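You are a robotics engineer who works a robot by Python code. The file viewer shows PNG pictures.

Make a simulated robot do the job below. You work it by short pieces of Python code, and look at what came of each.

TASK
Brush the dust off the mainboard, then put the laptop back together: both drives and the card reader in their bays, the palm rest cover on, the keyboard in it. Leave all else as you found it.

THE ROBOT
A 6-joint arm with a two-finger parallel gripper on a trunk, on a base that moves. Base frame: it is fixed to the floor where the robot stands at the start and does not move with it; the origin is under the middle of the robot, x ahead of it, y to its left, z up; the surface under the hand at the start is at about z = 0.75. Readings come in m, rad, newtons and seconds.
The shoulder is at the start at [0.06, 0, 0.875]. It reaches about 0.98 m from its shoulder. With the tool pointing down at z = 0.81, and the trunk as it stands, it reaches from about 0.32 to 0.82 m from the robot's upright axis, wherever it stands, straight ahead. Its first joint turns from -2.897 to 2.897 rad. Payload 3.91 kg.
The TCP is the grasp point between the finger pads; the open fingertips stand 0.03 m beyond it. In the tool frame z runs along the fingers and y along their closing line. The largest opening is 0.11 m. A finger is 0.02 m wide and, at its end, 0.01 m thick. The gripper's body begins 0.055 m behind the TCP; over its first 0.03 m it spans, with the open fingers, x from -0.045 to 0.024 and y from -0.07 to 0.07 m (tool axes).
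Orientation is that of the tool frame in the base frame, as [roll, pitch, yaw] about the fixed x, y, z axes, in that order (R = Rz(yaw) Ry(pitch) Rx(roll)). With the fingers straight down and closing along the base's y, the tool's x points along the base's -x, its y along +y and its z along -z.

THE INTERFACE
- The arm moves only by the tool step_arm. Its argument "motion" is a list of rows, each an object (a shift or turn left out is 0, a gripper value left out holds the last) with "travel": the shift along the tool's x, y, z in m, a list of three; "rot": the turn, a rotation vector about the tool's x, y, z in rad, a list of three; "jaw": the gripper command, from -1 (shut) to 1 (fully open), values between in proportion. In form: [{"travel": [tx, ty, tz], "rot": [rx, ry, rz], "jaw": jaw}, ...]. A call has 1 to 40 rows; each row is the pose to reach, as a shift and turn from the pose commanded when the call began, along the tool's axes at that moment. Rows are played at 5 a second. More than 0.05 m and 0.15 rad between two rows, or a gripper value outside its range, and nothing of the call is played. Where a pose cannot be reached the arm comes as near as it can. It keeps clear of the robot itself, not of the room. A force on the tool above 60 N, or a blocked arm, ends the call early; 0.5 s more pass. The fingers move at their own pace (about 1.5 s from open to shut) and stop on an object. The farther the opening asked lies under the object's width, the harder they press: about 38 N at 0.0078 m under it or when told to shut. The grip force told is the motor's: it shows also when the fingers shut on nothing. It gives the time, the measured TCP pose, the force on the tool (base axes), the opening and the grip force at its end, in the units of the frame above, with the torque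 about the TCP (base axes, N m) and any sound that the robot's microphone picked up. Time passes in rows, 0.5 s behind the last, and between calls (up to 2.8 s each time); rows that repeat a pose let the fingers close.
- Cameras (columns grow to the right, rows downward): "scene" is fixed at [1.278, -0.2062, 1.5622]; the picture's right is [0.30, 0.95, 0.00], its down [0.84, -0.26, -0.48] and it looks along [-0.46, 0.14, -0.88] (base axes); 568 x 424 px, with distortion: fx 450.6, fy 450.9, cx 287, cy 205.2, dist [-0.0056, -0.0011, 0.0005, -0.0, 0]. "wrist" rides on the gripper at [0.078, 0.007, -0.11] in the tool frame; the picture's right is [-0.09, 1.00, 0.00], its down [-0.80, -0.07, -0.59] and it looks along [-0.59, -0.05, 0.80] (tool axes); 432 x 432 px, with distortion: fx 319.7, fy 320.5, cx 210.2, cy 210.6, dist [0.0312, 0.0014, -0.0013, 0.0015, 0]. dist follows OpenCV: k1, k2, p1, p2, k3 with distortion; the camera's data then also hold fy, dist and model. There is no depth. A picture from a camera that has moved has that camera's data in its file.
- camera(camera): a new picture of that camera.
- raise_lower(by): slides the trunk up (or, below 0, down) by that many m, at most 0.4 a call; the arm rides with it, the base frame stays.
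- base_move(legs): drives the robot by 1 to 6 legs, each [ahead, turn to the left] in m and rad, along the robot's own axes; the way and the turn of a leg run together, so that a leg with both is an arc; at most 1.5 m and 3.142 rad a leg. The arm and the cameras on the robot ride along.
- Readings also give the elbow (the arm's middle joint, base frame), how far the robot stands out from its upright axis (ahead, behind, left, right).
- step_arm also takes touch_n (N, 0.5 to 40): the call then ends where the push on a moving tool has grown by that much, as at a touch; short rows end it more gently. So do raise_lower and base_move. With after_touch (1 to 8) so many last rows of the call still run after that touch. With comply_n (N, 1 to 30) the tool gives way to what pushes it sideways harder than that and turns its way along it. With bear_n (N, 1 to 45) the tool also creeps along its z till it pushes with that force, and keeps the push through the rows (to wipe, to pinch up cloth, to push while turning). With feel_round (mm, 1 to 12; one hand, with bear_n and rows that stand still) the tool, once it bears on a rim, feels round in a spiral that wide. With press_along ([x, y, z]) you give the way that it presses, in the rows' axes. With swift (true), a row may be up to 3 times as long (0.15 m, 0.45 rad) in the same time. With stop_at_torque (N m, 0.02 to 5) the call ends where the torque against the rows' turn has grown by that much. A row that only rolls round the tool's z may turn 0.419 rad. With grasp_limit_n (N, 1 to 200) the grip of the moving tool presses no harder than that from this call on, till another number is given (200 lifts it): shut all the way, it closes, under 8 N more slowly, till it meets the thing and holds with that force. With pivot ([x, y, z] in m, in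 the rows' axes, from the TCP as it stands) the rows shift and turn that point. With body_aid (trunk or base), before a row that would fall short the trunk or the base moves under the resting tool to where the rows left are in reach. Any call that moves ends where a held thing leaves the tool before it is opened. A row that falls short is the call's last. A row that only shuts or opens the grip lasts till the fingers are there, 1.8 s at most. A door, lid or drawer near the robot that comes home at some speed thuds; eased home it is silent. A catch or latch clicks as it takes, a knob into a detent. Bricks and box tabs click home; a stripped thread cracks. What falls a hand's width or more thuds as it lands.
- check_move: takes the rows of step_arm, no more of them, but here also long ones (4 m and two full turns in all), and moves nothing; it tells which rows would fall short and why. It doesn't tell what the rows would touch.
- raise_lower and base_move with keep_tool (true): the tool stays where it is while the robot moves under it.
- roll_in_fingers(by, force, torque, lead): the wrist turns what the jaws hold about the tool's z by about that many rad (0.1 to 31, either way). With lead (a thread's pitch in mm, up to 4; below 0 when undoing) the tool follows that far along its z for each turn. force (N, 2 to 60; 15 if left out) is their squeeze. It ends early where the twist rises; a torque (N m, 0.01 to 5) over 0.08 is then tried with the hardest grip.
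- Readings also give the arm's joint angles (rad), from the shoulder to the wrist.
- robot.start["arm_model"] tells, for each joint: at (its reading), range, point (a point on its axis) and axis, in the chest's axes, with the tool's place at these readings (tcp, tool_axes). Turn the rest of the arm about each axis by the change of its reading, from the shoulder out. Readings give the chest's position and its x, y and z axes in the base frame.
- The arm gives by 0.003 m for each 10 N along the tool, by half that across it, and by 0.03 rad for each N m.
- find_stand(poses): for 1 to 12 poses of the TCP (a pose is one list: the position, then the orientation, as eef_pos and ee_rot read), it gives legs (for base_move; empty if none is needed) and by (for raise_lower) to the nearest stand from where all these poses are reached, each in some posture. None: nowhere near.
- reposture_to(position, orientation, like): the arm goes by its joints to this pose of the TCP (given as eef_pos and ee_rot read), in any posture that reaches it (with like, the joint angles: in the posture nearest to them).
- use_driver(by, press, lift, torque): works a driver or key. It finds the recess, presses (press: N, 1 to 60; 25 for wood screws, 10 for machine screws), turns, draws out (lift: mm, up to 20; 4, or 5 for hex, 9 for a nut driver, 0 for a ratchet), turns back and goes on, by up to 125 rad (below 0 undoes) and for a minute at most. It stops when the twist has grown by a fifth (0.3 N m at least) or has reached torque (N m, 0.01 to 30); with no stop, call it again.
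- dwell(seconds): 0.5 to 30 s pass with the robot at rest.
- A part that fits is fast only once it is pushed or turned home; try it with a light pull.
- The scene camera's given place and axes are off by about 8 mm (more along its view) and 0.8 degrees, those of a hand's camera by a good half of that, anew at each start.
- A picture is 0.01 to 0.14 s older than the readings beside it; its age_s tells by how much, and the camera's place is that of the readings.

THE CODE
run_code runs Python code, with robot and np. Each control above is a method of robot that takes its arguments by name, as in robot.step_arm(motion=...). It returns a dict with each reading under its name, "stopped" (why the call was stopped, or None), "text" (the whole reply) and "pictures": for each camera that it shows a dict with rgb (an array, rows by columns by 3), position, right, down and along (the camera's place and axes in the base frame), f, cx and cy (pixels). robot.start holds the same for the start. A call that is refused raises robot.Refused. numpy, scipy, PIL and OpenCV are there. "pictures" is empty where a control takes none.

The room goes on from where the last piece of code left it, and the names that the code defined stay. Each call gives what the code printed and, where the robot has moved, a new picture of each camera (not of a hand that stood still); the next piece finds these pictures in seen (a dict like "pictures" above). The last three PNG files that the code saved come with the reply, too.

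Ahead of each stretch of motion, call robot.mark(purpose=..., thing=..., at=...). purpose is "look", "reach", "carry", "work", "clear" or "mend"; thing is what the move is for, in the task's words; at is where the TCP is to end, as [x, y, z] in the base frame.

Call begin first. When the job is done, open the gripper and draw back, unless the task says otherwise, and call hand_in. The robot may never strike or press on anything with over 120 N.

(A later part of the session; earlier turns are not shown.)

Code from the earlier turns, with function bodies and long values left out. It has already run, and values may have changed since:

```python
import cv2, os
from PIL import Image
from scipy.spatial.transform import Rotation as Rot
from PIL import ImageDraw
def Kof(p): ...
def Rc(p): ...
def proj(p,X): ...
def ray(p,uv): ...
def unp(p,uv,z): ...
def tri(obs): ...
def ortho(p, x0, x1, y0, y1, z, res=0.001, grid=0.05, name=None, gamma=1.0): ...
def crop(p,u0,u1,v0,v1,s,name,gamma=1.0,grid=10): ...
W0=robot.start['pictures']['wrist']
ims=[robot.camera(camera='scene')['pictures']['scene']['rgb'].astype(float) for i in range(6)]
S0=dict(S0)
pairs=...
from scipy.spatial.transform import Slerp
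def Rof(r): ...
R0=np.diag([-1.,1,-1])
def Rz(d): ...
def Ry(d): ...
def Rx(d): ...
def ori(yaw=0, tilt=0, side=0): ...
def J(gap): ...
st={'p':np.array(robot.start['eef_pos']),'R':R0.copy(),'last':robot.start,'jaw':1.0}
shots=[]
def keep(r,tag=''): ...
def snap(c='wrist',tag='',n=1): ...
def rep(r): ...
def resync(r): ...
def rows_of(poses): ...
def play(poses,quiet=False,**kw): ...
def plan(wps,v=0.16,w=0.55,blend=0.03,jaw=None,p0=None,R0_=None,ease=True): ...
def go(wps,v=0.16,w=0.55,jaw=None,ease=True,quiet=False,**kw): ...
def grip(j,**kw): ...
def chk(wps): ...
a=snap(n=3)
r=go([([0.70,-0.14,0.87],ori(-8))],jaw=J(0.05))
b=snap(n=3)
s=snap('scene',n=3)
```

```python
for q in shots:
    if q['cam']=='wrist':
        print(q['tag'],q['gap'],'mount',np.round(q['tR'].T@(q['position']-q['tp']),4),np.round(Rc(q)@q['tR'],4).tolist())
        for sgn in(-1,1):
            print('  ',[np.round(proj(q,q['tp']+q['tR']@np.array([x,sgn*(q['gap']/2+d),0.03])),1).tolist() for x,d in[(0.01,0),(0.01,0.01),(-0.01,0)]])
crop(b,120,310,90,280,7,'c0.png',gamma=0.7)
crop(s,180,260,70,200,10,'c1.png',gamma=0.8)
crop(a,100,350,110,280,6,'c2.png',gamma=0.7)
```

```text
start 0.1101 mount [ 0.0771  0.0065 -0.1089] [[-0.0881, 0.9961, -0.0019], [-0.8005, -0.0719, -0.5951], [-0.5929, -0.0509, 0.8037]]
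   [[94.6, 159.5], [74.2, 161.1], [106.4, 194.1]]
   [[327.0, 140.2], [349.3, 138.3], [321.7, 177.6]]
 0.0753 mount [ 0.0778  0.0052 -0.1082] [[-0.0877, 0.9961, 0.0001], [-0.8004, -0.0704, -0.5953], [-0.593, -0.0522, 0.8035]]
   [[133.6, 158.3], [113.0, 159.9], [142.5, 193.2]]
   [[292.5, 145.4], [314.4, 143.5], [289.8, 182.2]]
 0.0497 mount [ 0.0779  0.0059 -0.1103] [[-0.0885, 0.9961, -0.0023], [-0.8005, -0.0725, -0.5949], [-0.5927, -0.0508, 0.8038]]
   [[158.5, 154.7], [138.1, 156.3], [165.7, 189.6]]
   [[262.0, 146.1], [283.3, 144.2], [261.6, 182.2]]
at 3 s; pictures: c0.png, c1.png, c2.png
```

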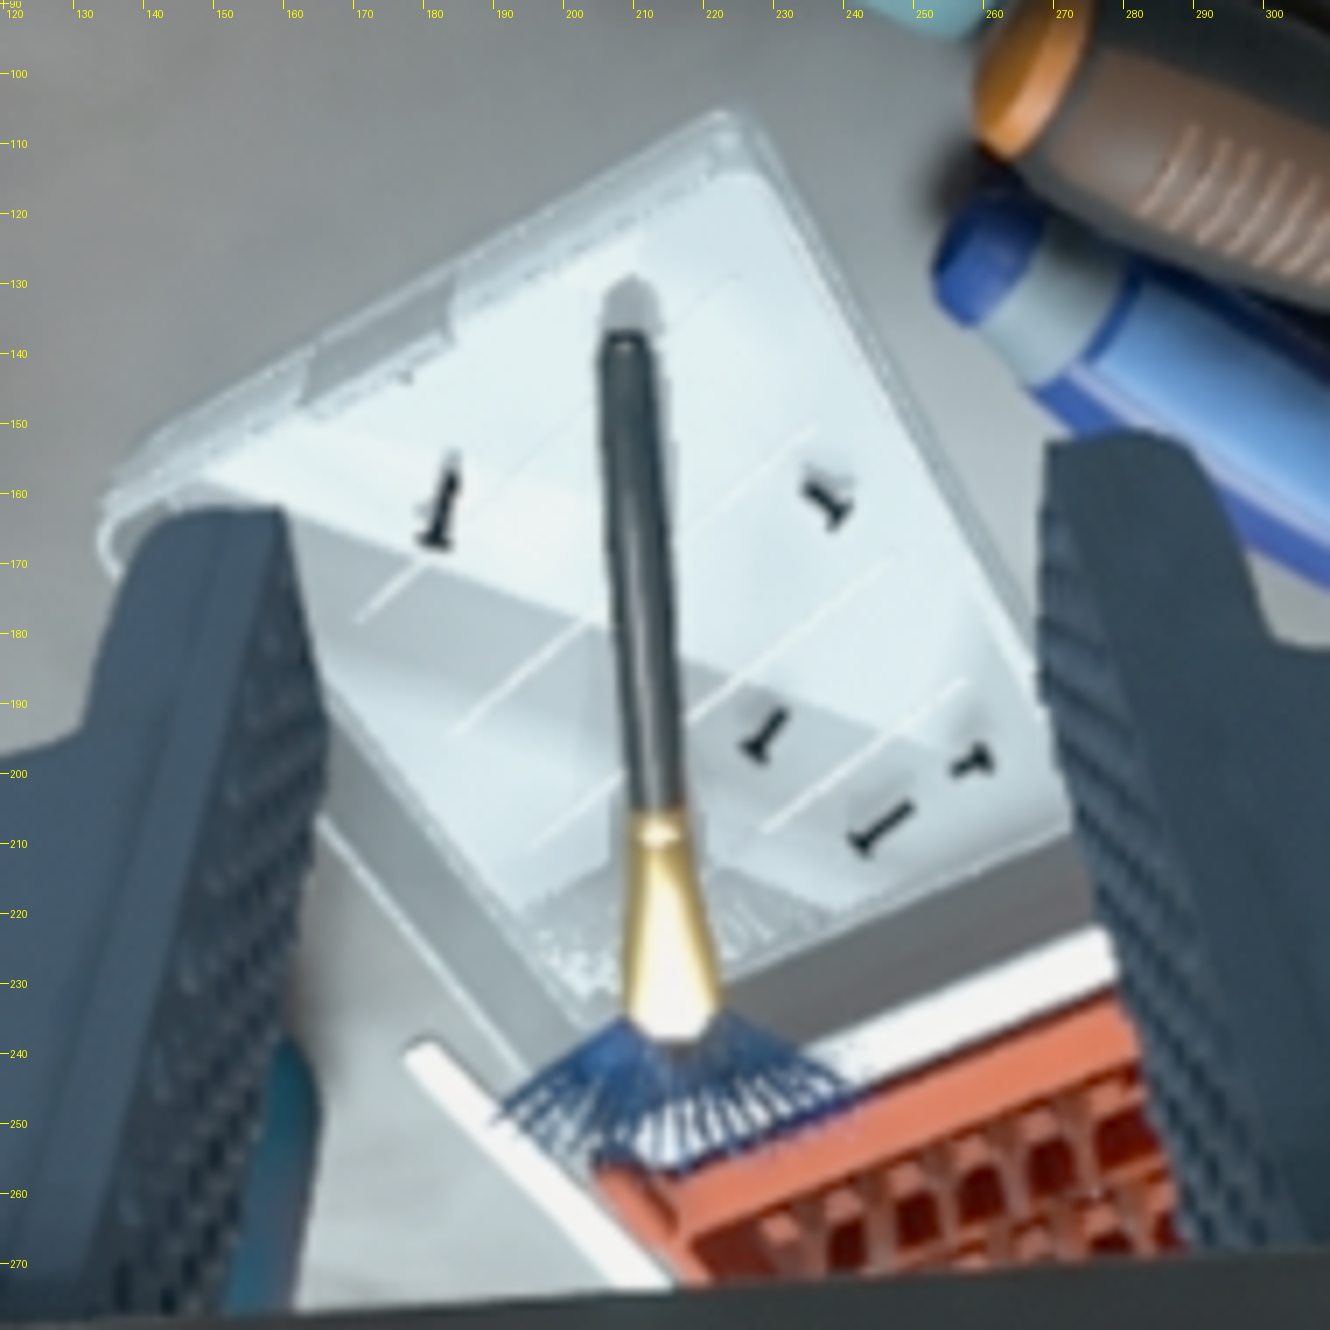

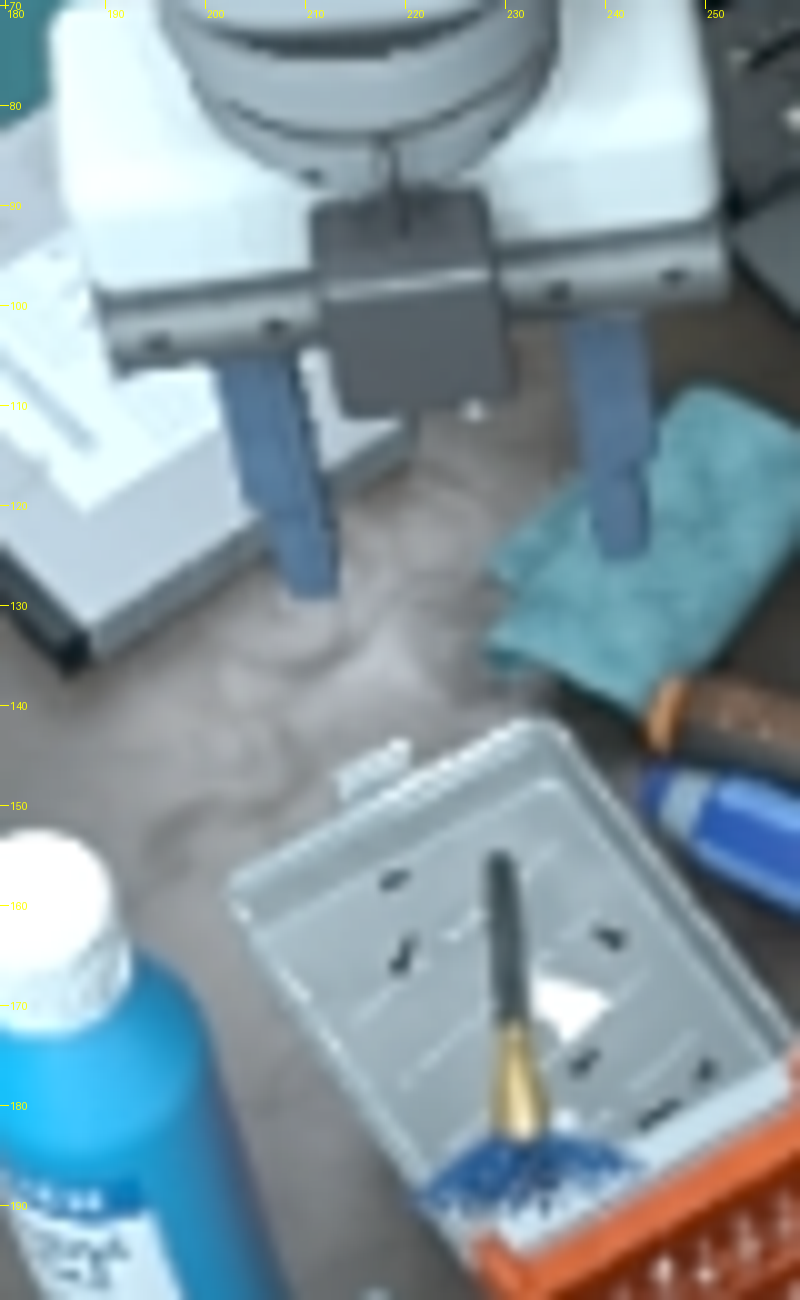

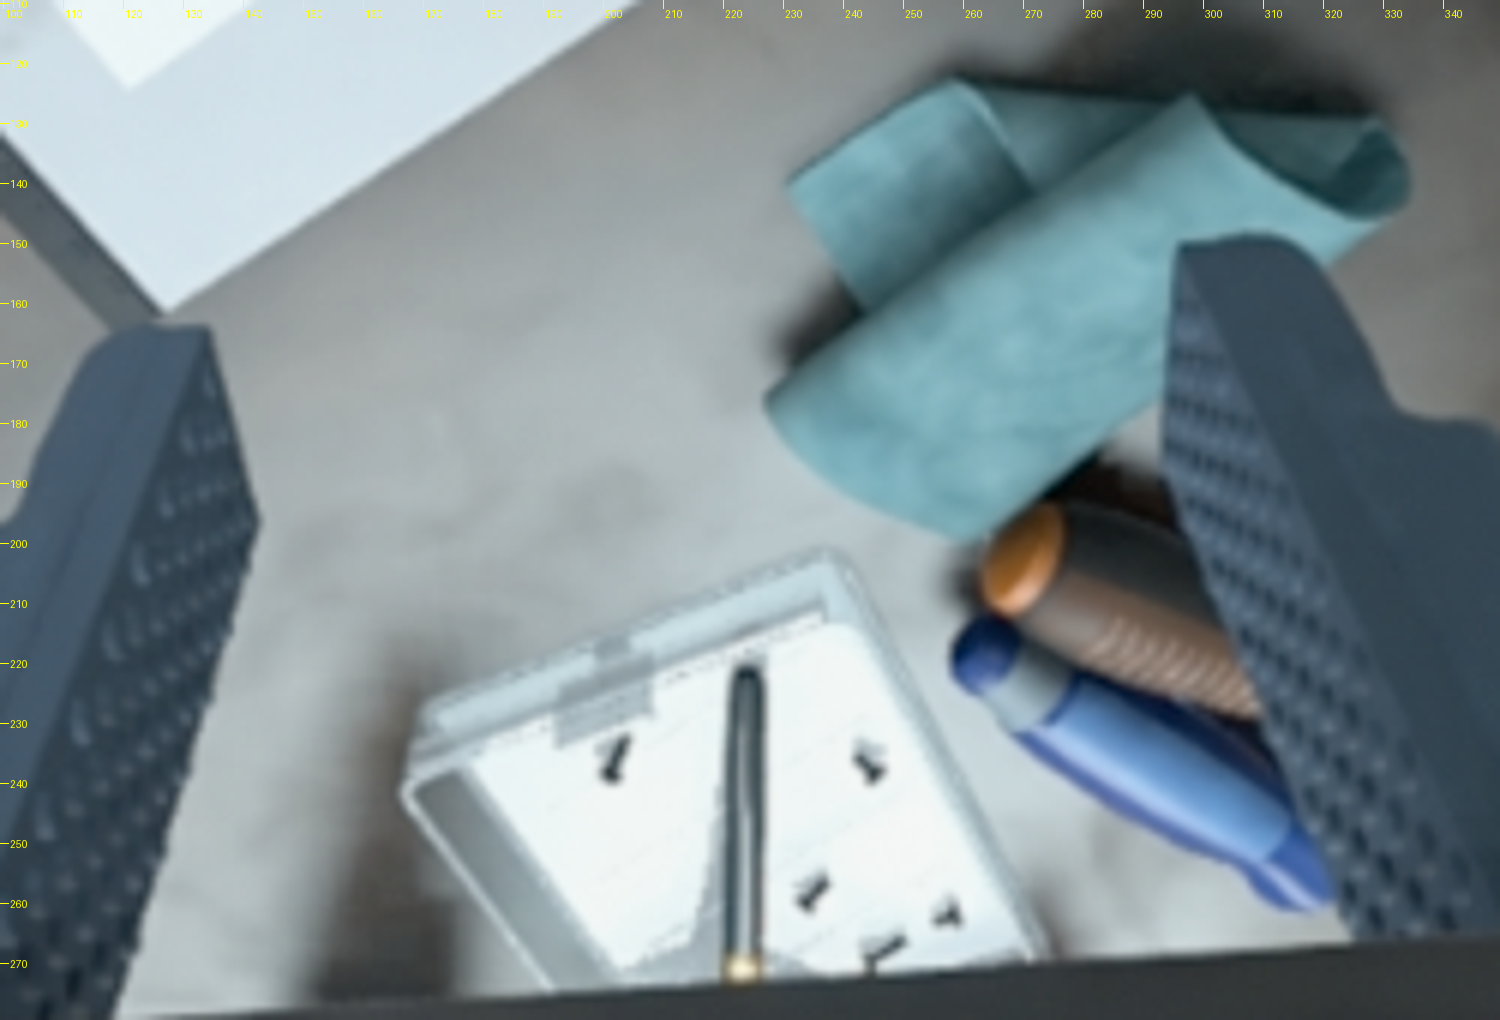

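```python
r=robot.camera(camera='wrist');print(r['text']);p=r['pictures']['wrist'];print(p['position'],r.keys())
if 'eef_pos' in r: print(Rof(r).T@(p['position']-r['eef_pos']), Rc(p)@Rof(r))
print(st['p'],b['position'])
crop(W0,60,360,50,280,5,'c0.png',gamma=1.0)
crop(a,0,260,0,180,6,'c1.png',gamma=1.0)
crop(b,200,432,0,240,6,'c2.png',gamma=0.8)
```

```text
taken
[ 0.624  -0.1242  0.9788] dict_keys(['stopped', 'text', 'taken', 'pictures'])
[ 0.7  -0.14  0.87] [ 0.624  -0.1242  0.9788]
at 3 s; pictures: c0.png, c1.png, c2.png
```

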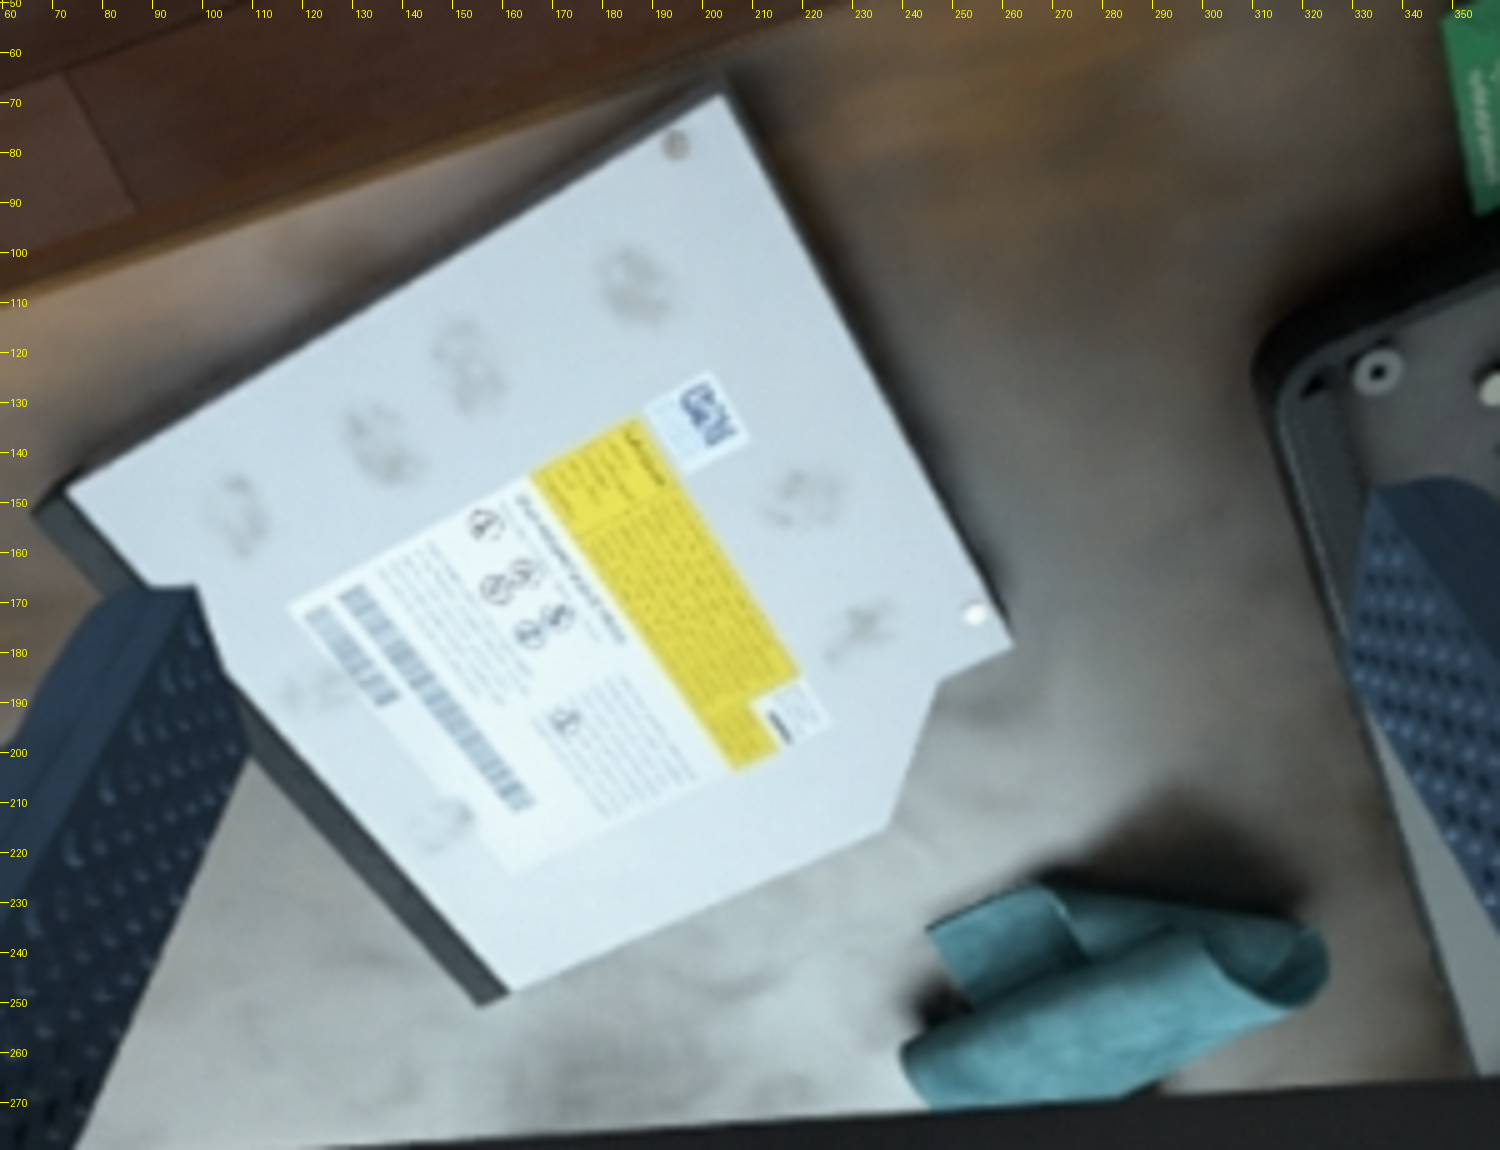

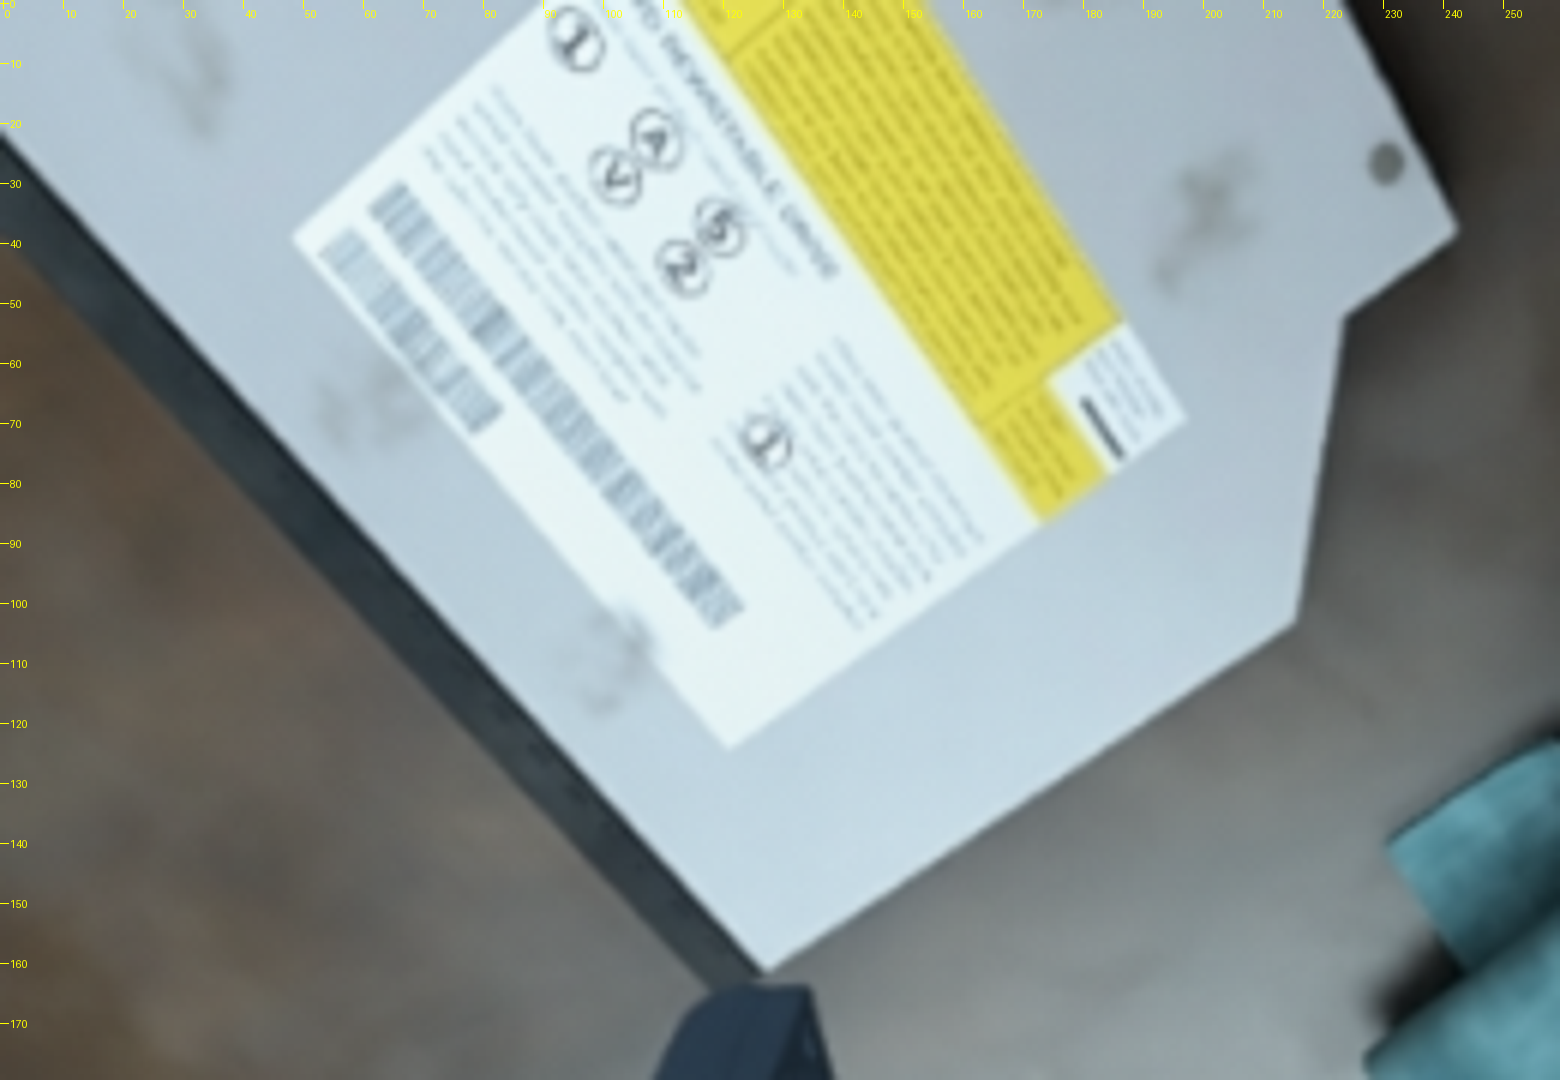

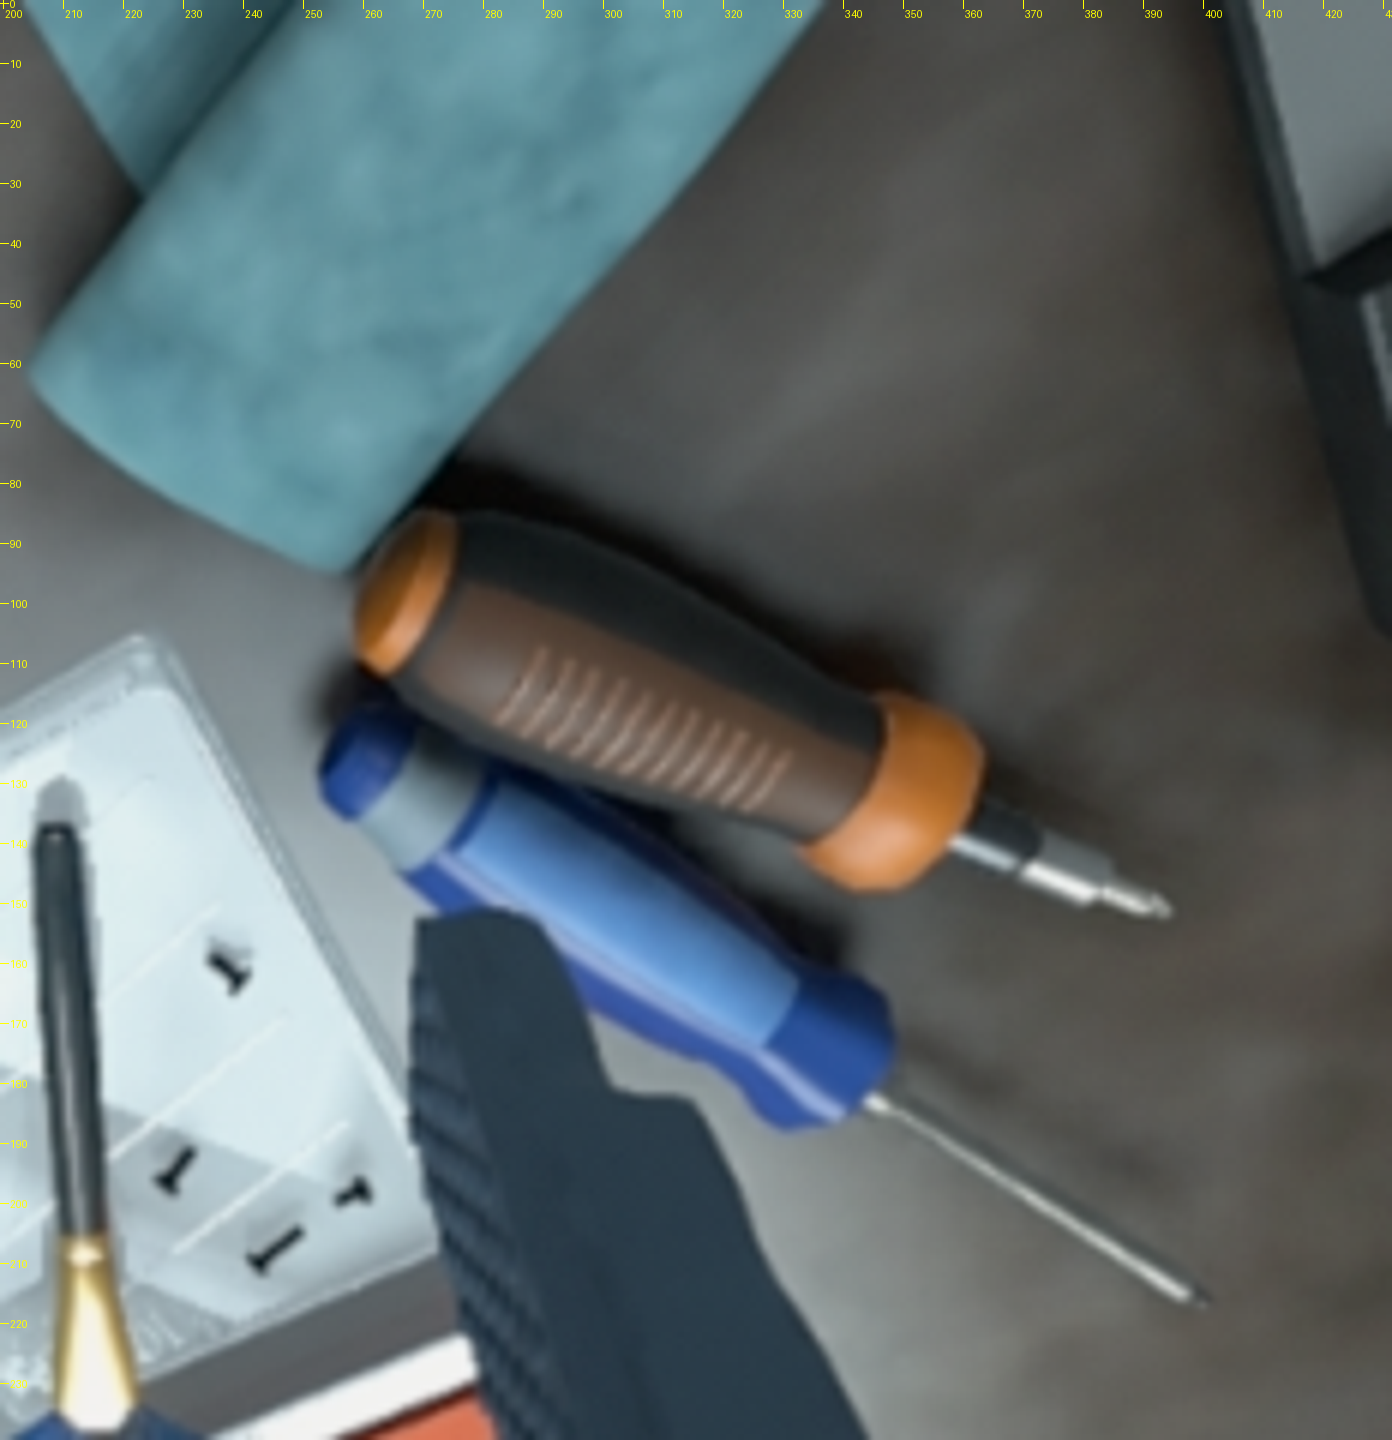

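```python
from scipy.optimize import least_squares
# nominal mount (tool frame)
MR=np.array([[-0.0881,0.9961,-0.0015],[-0.8005,-0.0716,-0.5951],[-0.5929,-0.0513,0.8037]]);u_,s_,v_=np.linalg.svd(MR);MR=u_@v_
MP=np.array([0.0778,0.0066,-0.1098])
cal={'w':np.zeros(6),'s':np.zeros(6)}
def toolpose(q):
    R=Rc(q).T@MR; return np.asarray(q['position'])-R@MP,R
def fix(q,c=None,d=None):
    """camera data corrected by the calibration (and by a shot's own small correction)"""
    if q.get('fixed'): return q
    o=dict(q);w=q['rgb'].shape[1]==432
    if c is None:c=cal['w' if w else 's']
    if d is None:d=q.get('d')
    R=Rc(q);P=np.asarray(q['position'],float)+R.T@c[:3];R=Rot.from_rotvec(c[3:]).as_matrix()@R
    if d is not None: P=P+d[:3];R=R@Rot.from_rotvec(d[3:]).as_matrix().T
    o['position']=P;o['right'],o['down'],o['along']=R;o['fixed']=True
    return o
W0=shots[1] if shots[1]['cam']=='wrist' else shots[0]
V={'W0':W0,'a':a,'b':b,'S':S0}
tracks={
 'A':{'S':(199.3,70.8),'W0':(203.8,68)},
 'B':{'S':(227,95.8),'W0':(262.4,178.8),'a':(242.7,37.8)},
 'B2':{'S':(221.5,99.7),'W0':(247.3,186),'a':(223.3,52.3)},
 'C':{'S':(154.7,98.3),'W0':(72.3,147.7)},
 'D':{'S':(188.3,132),'W0':(161.8,248),'a':(127.3,161.7),'b':(61.5,42.5)},
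 'E':{'S':(220.5,111),'W0':(237.3,215.2),'a':(215.3,103.3)},
 'L1':{'S':(169.7,102.8),'W0':(117,170.7),'a':(47.7,39)},
 'L2':{'S':(188,121),'W0':(162.3,224.5),'a':(121,124.5)},
 'Y1':{'S':(206.3,108.8),'W0':(206.8,204),'a':(173.7,87)},
 'Y2':{'W0':(219.5,184.8),'a':(186.8,53)},
 'o':{'W0':(254.5,172.2),'a':(230.5,26.6)},
 'c1':{'W0':(156.6,154.4),'a':(95.6,5.8)},
 'c2':{'W0':(172.8,193.6),'a':(127.2,72.8)},
 's1':{'S':(219.7,165.2),'a':(202,236.3),'b':(182.6,162.5)},
 's2':{'S':(240.4,163.1),'a':(244.5,237.2),'b':(237.8,161.3)},
 's3':{'S':(237.8,175.6),'a':(235,258.3),'b':(228.7,195)},
 's4':{'S':(250,176.5),'a':(257.5,262),'b':(258.7,198.2)},
 'hend':{'S':(229.4,154.5),'a':(223.9,220.7),'b':(208.8,137)},
 'fer':{'S':(230.5,171.8),'a':(223.2,268.5),'b':(213.2,205.3)},
 'fan':{'S':(231.8,183.3),'b':(215.5,238)},
 'sd':{'S':(308.2,177),'b':(400.5,216.8)},
 'sd2':{'S':(294.4,154),'b':(394.7,151.5)},
 'p1':{'S':(253.4,75.2),'W0':(359,127)},
 'p2':{'S':(259.2,81.3),'W0':(364.8,152.2)},
}
# finger tip corners: (shot, side, tool x, pixel)
fing=[(W0,-1,.01,(98.7,166.5)),(W0,1,.01,(334,147)),(a,-1,.01,(134.2,163.7)),(a,1,.01,(296,149.8)),(b,-1,.01,(160,162)),(b,1,.01,(268.8,152.5)),(a,-1,-.01,(142.8,196.5)),(b,-1,-.01,(166.5,194.5))]
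sfing=[(s,b,-1,(210.7,129.5)),(s,b,1,(241.7,125.3)),(S0,W0,-1,(167.3,50.3)),(S0,W0,1,(223.3,38))]
def BA(V,tracks,verbose=True,extra=None):
    names=list(tracks);ws=[k for k in V if V[k]['rgb'].shape[1]==432]
    X0=np.array([tri([(fix(V[k]),uv) for k,uv in tracks[n].items()])[0] for n in names])
    x0=np.r_[cal['w'],cal['s'],0,0,np.zeros(6*len(ws)),X0.ravel()]
    byv={k:([i for i,n in enumerate(names) if k in tracks[n]],np.array([tracks[n][k] for n in names if k in tracks[n]],float)) for k in V}
    def f(x):
        cw,cs,fw,fz=x[:6],x[6:12],x[12],x[13];D=x[14:14+6*len(ws)].reshape(-1,6);X=x[14+6*len(ws):].reshape(-1,3)
        res=[cw[:3]/0.003,cw[3:]/0.006,cs[:3]/0.007,cs[3:]/0.011,[fw/0.0015,fz/0.0005],(D[:,:3]/0.0006).ravel(),(D[:,3:]/0.002).ravel()]
        for k in V:
            idx,uv=byv[k]
            if not idx: continue
            q=fix(V[k],cw,D[ws.index(k)]) if k in ws else fix(V[k],cs)
            res.append(((proj(q,X[idx])-uv)/0.5).ravel())
        for q,sg,tx,uv in fing:
            tp,tR=toolpose(q);res.append((proj(fix(q,cw,np.zeros(6)),tp+tR@np.array([tx+np.sign(tx)*fw,sg*q['gap']/2,0.03+fz]))-uv)/0.7)
        for q,w,sg,uv in sfing:
            tp,tR=toolpose(w);res.append((proj(fix(q,cs),tp+tR@np.array([-0.01,sg*(w['gap']/2+0.0045),0.03]))-uv)/0.8)
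        if extra: res.append(extra(dict(zip(names,X))))
        return np.concatenate([np.ravel(z) for z in res])
    o=least_squares(f,x0,loss='soft_l1',f_scale=2,x_scale=0.002)
    x=o.x;cal['w']=x[:6];cal['s']=x[6:12]
    for i,k in enumerate(ws): V[k]['d']=x[14+6*i:20+6*i]
    X=dict(zip(names,x[14+6*len(ws):].reshape(-1,3)))
    if verbose:
        print('rms',np.sqrt(np.mean(o.fun**2)),'w',np.round(cal['w'],4),'s',np.round(cal['s'],4),x[12:14])
        C=np.linalg.inv(o.jac.T@o.jac);print('sd',np.round(np.sqrt(np.diag(C))[:12],4))
    return X
X=BA(V,tracks)
for n in X: print(n,np.round(X[n],4),[np.round(proj(fix(V[k]),X[n])-uv,1).tolist() for k,uv in tracks[n].items()])
```

```text
rms 0.5076394412559448 w [-0.0022 -0.0027  0.0036 -0.001   0.0015 -0.0033] s [ 0.0067  0.0014  0.0127  0.0067 -0.0009 -0.0058] [-0.00070412 -0.00032955]
sd [0.0008 0.0008 0.0006 0.0045 0.0044 0.0028 0.0046 0.0049 0.0055 0.0056
 0.0051 0.0042]
A [ 0.4651 -0.1584  0.7604] [[-0.1, 0.0], [0.0, -0.0]]
B [ 0.5605 -0.116   0.7608] [[-0.6, 0.0], [0.2, -0.1], [0.0, 0.1]]
B2 [ 0.567  -0.1296  0.7602] [[-0.2, -0.2], [-0.1, -0.2], [0.1, 0.1]]
C [ 0.5164 -0.2735  0.7601] [[0.0, 0.0], [-0.0, 0.0]]
D [ 0.6355 -0.2203  0.7599] [[0.1, 0.6], [0.2, 0.2], [-0.1, 0.1], [-0.0, -0.2]]
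E [ 0.5994 -0.1401  0.7605] [[-0.3, 0.2], [-0.1, 0.2], [0.2, -0.1]]
L1 [ 0.5408 -0.2427  0.7605] [[0.3, 0.0], [-0.4, 0.1], [0.2, -0.1]]
L2 [ 0.6039 -0.2145  0.7602] [[0.0, -0.2], [-0.4, -0.0], [0.3, 0.0]]
Y1 [ 0.5832 -0.168   0.7606] [[0.1, -0.1], [-0.1, -0.0], [0.0, 0.0]]
Y2 [ 0.5632 -0.1542  0.7607] [[0.2, -0.1], [-0.2, 0.1]]
o [ 0.5527 -0.1231  0.7617] [[-0.0, 0.0], [0.0, -0.0]]
c1 [ 0.5284 -0.2049  0.7606] [[0.1, -0.1], [-0.1, 0.0]]
c2 [ 0.5687 -0.1979  0.7607] [[-0.0, 0.0], [0.0, -0.0]]
s1 [ 0.7328 -0.1746  0.7515] [[0.3, -0.3], [0.0, -0.5], [-0.1, 0.4]]
s2 [ 0.7415 -0.1322  0.7516] [[0.0, -0.1], [-0.3, -0.1], [0.2, 0.1]]
s3 [ 0.7703 -0.1454  0.7517] [[0.1, 0.1], [-0.2, 0.2], [0.1, -0.2]]
s4 [ 0.7798 -0.1216  0.7513] [[0.1, -0.1], [-0.0, -0.1], [-0.0, 0.1]]
hend [ 0.7155 -0.1494  0.754 ] [[-0.0, 0.3], [0.3, 0.3], [-0.2, -0.3]]
fer [ 0.7667 -0.1581  0.7676] [[0.2, -0.1], [-0.0, -0.1], [-0.1, 0.1]]
fan [ 0.7968 -0.1631  0.7719] [[-0.0, 0.0], [0.0, -0.0]]
sd [ 0.8219 -0.0087  0.7577] [[-0.1, 0.1], [0.0, -0.0]]
sd2 [ 0.7583 -0.0186  0.7565] [[-0.5, 0.3], [0.2, -0.0]]
p1 [ 0.5199 -0.0409  0.7619] [[-0.2, 0.1], [0.1, 0.0]]
p2 [ 0.5423 -0.0324  0.7623] [[0.1, -0.1], [-0.0, -0.0]]
at 3 s; pictures: none, as the robot has not moved
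```

```python
def mark_img(q,pts,name,box=None,s=4,gamma=0.8,lines=()):
    q=fix(q);h,w=q['rgb'].shape[:2]
    u0,u1,v0,v1=box or (0,w,0,h)
    I=crop(q,u0,u1,v0,v1,s,name,gamma,grid=20 if s<5 else 10);D=ImageDraw.Draw(I)
    f=lambda X:(proj(q,np.array(X))-[u0,v0]+.5)*s
    for X_ in pts:
        c=f(X_);D.ellipse([c[0]-3,c[1]-3,c[0]+3,c[1]+3],outline=(255,0,0))
    for L in lines:
        L=np.array(L)
        for i in range(len(L)-1):
            D.line([tuple(z) for z in f(np.linspace(L[i],L[i+1],12))],fill=(255,0,255))
    I.save(name)
Rb=ori(-9.6,35)
hb=np.array([0.753,-0.1558,0.7618])     # handle axis at the grip
tipc=hb+Rb[:,2]*0.003
pg=tipc-Rb[:,2]*0.03
print(pg,'lowest corner',tipc+Rb[:,0]*0.01)
robot.mark(purpose='reach',thing='brush',at=pg.tolist())
pre=pg-Rb[:,2]*0.012+[0,0,0.022]
r=go([(pre,Rb)],jaw=J(0.018),v=0.1,w=0.45)
c=snap(n=3)
mark_img(c,[X['hend'],X['fer'],X['fan'],hb,X['s1'],X['s2'],X['s3']],'c0.png',(110,330,60,280),6)
```

```text
[ 0.73773031 -0.15321733  0.78391711] lowest corner [ 0.74661983 -0.15472087  0.75360678]
t 5.7 pos [0.7299, -0.153, 0.8154] rot [3.137, 0.61, 2.972] F [0.0, 1.0, 0.4] T [0.01, 0.03, 0.0] gap 0.0179 grip 0.1 stop None
    ["joints allow a turn about the tool's z of: [3.142, -2.793]"]
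at 6 s; pictures: scene, wrist, c0.png
```

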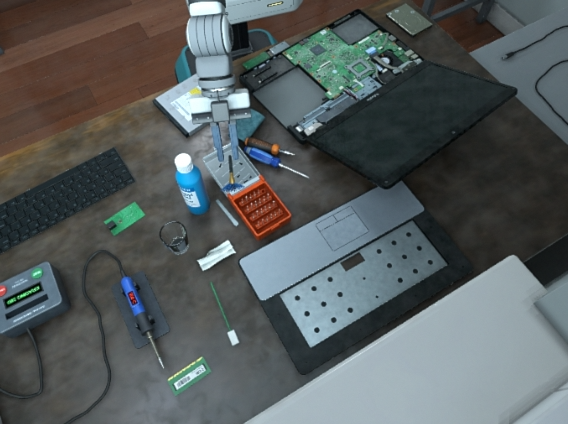

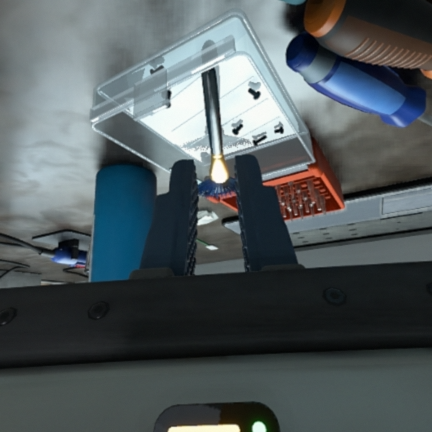

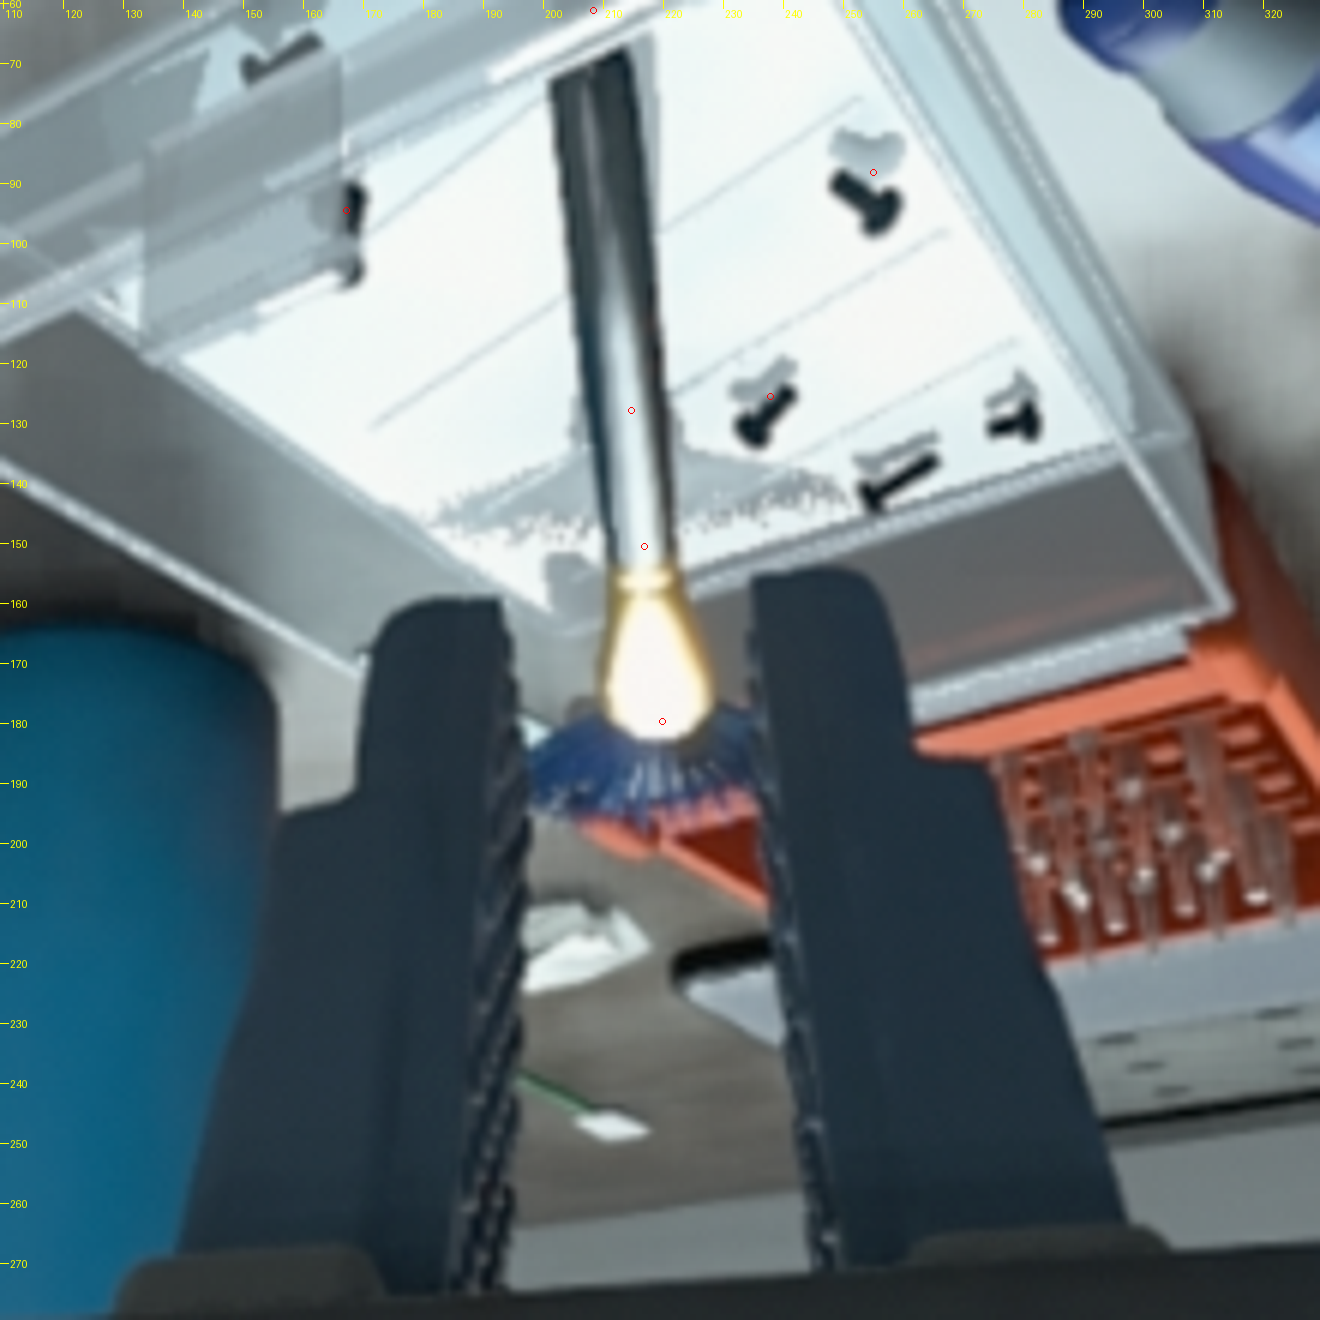

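```python
V['c']=c
tracks['s2']['c']=(254,93.5);tracks['s3']['c']=(237,129);tracks['s4']['c']=(279,130);tracks['fer']['c']=(216.3,154);tracks['fan']['c']=(219,182)
tracks['s5']={'b':(245.3,208.2),'c':(259,140),'S':(245.2,181)}
tracks['swab']={'c':(211.5,247),'S':(233.3,337.6)}
fing+= [(c,-1,.01,(192.7,159.5)),(c,1,.01,(235,156))]
X=BA(V,tracks)
for n in ['A','D','s1','s2','s3','s4','s5','hend','fer','fan','swab','p1']: print(n,np.round(X[n],4),[np.round(proj(fix(V[k]),X[n])-uv,1).tolist() for k,uv in tracks[n].items()])
print(c['d'],toolpose(c)[0],st['p'])
```

```text
rms 0.5767226985538648 w [-0.002  -0.0033  0.0033  0.0035  0.0027 -0.0033] s [ 0.0063  0.0014  0.0146  0.0062 -0.0006 -0.0063] [-0.00070825 -0.00053295]
sd [0.0006 0.0007 0.0006 0.0038 0.0034 0.0027 0.0044 0.0048 0.0054 0.0055
 0.0048 0.0036]
A [ 0.4656 -0.1585  0.7611] [[-0.1, 0.0], [0.0, -0.0]]
D [ 0.6361 -0.2205  0.7608] [[0.1, 0.7], [0.2, 0.1], [-0.0, 0.2], [-0.1, -0.2]]
s1 [ 0.7332 -0.1749  0.7529] [[0.2, -0.3], [0.0, -0.5], [-0.1, 0.4]]
s2 [ 0.7416 -0.1327  0.7536] [[-0.1, -0.3], [-0.3, 0.1], [0.2, 0.2], [0.0, -0.2]]
s3 [ 0.7706 -0.1458  0.7531] [[0.1, 0.1], [-0.2, 0.2], [0.1, -0.2], [0.0, 0.0]]
s4 [ 0.78   -0.1221  0.753 ] [[0.1, -0.2], [-0.0, -0.0], [0.0, 0.1], [-0.0, -0.1]]
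s5 [ 0.7876 -0.1347  0.7529] [[0.1, 0.0], [-0.1, -0.0], [-0.0, -0.0]]
hend [ 0.7159 -0.1498  0.7553] [[-0.1, 0.3], [0.2, 0.3], [-0.2, -0.3]]
fer [ 0.767  -0.1584  0.7689] [[0.2, -0.1], [-0.0, -0.1], [-0.0, 0.1], [-0.0, 0.0]]
fan [ 0.7972 -0.1636  0.7729] [[-0.1, 0.2], [-0.1, -0.2], [0.1, 0.1]]
swab [ 1.0868 -0.2379  0.752 ] [[-0.1, 0.0], [0.1, -0.0]]
p1 [ 0.5203 -0.0413  0.7627] [[-0.2, 0.1], [0.1, 0.0]]
[-0.00030608  0.00028923 -0.00036293  0.00019071  0.00081736  0.0003287 ] [ 0.73038975 -0.15323516  0.81569887] [ 0.73094378 -0.15206947  0.81574693]
at 6 s; pictures: none, as the robot has not moved
```

```python
pg=pg+np.array([0,0.0002,0.0015])
r=go([(pg,Rb)],jaw=J(0.017),v=0.05,touch_n=6)
if not r['stopped']:
    r=grip(-1)
    d=snap(n=2)
    mark_img(d,[X['hend'],X['fer'],X['fan'],X['s1'],X['s2'],X['s3']],'c0.png',(110,330,60,280),5)
```

```text
t 7.5 pos [0.7384, -0.153, 0.783] rot [3.14, 0.609, 2.972] F [-0.9, 0.1, 0.0] T [-0.03, -0.01, -0.01] gap 0.0171 grip 0.1 stop None
    ["joints allow a turn about the tool's z of: [3.142, -2.793]"]
t 8.3 pos [0.738, -0.1529, 0.7844] rot [3.14, 0.609, 2.972] F [-0.5, -0.5, 0.2] T [0.02, -0.01, -0.03] gap 0.0059 grip 37.9 stop None
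    ['mean force: [0.27, -0.01, 0.08]', "joints allow a turn about the tool's z of: [3.142, -2.793]"]
at 8 s; pictures: scene, wrist, c0.png
```

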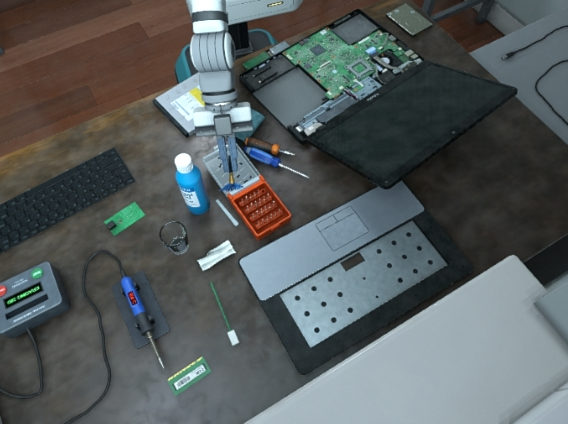

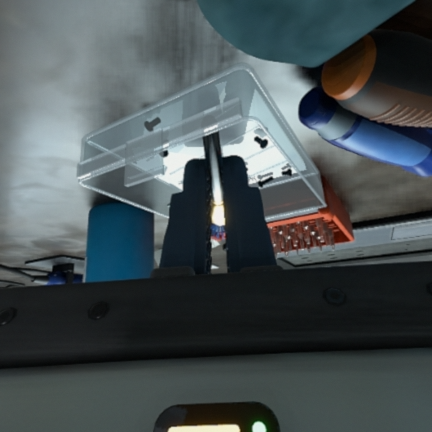

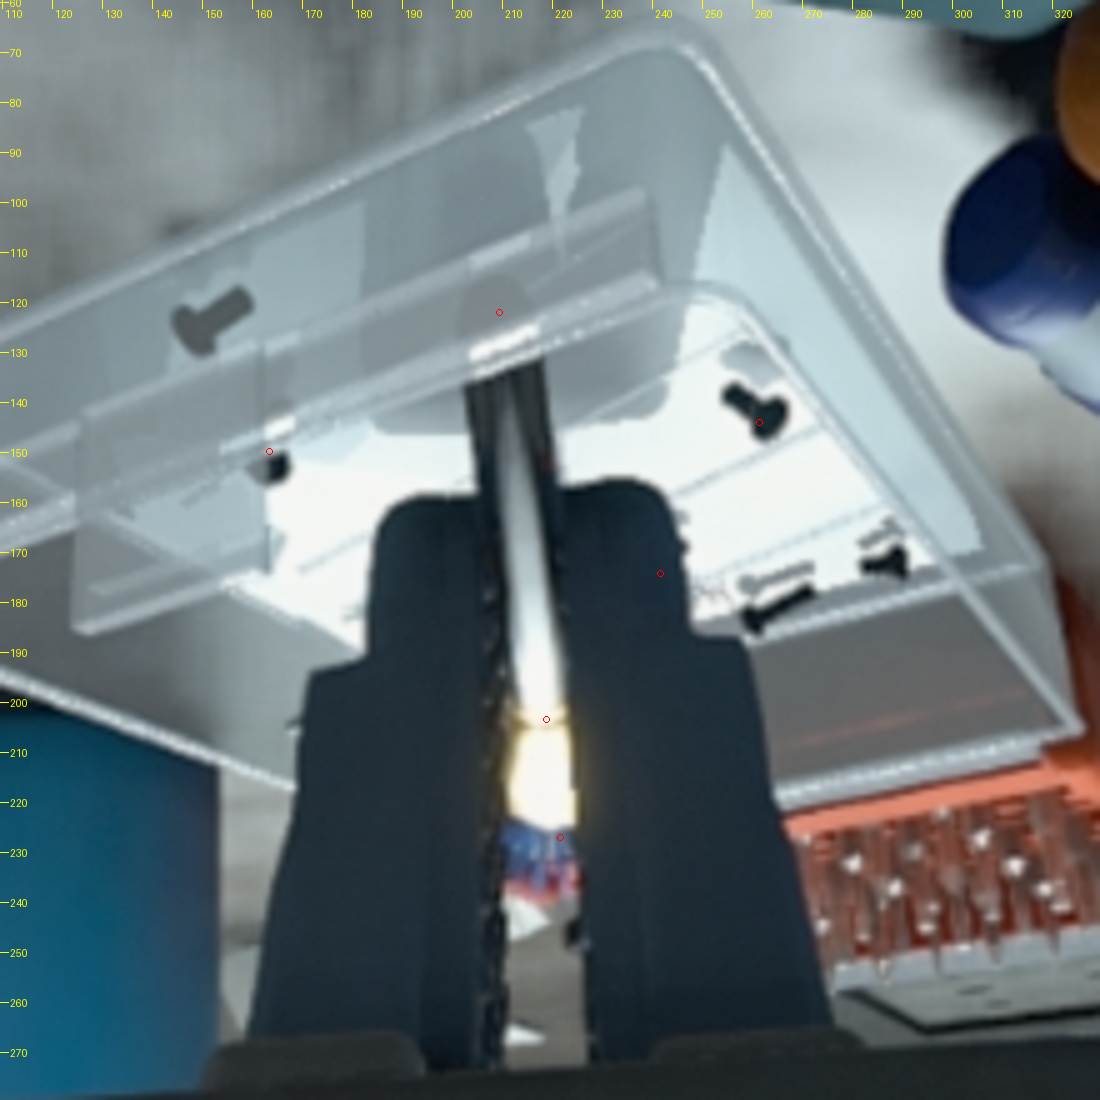

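```python
bt,e=tri([(fix(b),(215.5,257)),(fix(S0),(232.3,191.5)),(fix(c),(220,196.5))]);print(bt,e)
brushT={k:Rb.T@(v-pg) for k,v in dict(tip=bt,fan=X['fan'],fer=X['fer'],hend=X['hend']).items()};print(brushT)
brush_pose=(pg.copy(),Rb.copy())
robot.mark(purpose='carry',thing='brush',at=[0.52,0.16,0.92])
r=go([(pg+[-0.003,0,0.06],Rb,0.1),([0.66,-0.09,0.90],ori(2,12)),([0.55,0.01,0.93],ori(15,-12))],w=0.5)
e1=snap(n=3)
r=go([([0.52,0.16,0.92],ori(20,-22))])
e2=snap(n=3);s2=snap('scene',n=3)
Image.fromarray(e1['rgb']).resize((1296,1296),Image.BICUBIC).save('c0.png')
Image.fromarray(e2['rgb']).resize((1296,1296),Image.BICUBIC).save('c1.png')
print(r['joint angles'])
```

```text
[ 0.81688425 -0.16755676  0.77530823] [array([ 0.6, -0. ]), array([-0.2,  0. ]), array([-0.2, -0. ])]
{'tip': array([-0.06011911, -0.00113542,  0.05443651]), 'fan': array([-0.04234121, -0.00051198,  0.04488574]), 'fer': array([-0.01492276, -0.00042401,  0.03057152]), 'hend': array([ 0.03530611, -0.00045708,  0.012014  ])}
t 11.8 pos [0.5488, 0.0105, 0.9301] rot [-3.14, -0.214, -2.88] F [-0.1, -0.3, -0.3] T [0.03, 0.02, 0.0] gap 0.0059 grip 37.8 stop None
    ["joints allow a turn about the tool's z of: [3.142, -2.793]"]
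t 13.7 pos [0.5205, 0.1582, 0.9203] rot [3.14, -0.386, -2.794] F [-0.2, 0.0, -0.2] T [0.02, 0.01, -0.02] gap 0.0059 grip 37.9 stop None
    ["joints allow a turn about the tool's z of: [2.967, -2.967]"]
[-0.333, 0.449, 0.0, 1.52, -0.003, 1.56, -0.012]
at 14 s; pictures: scene, wrist, c0.png, c1.png
```

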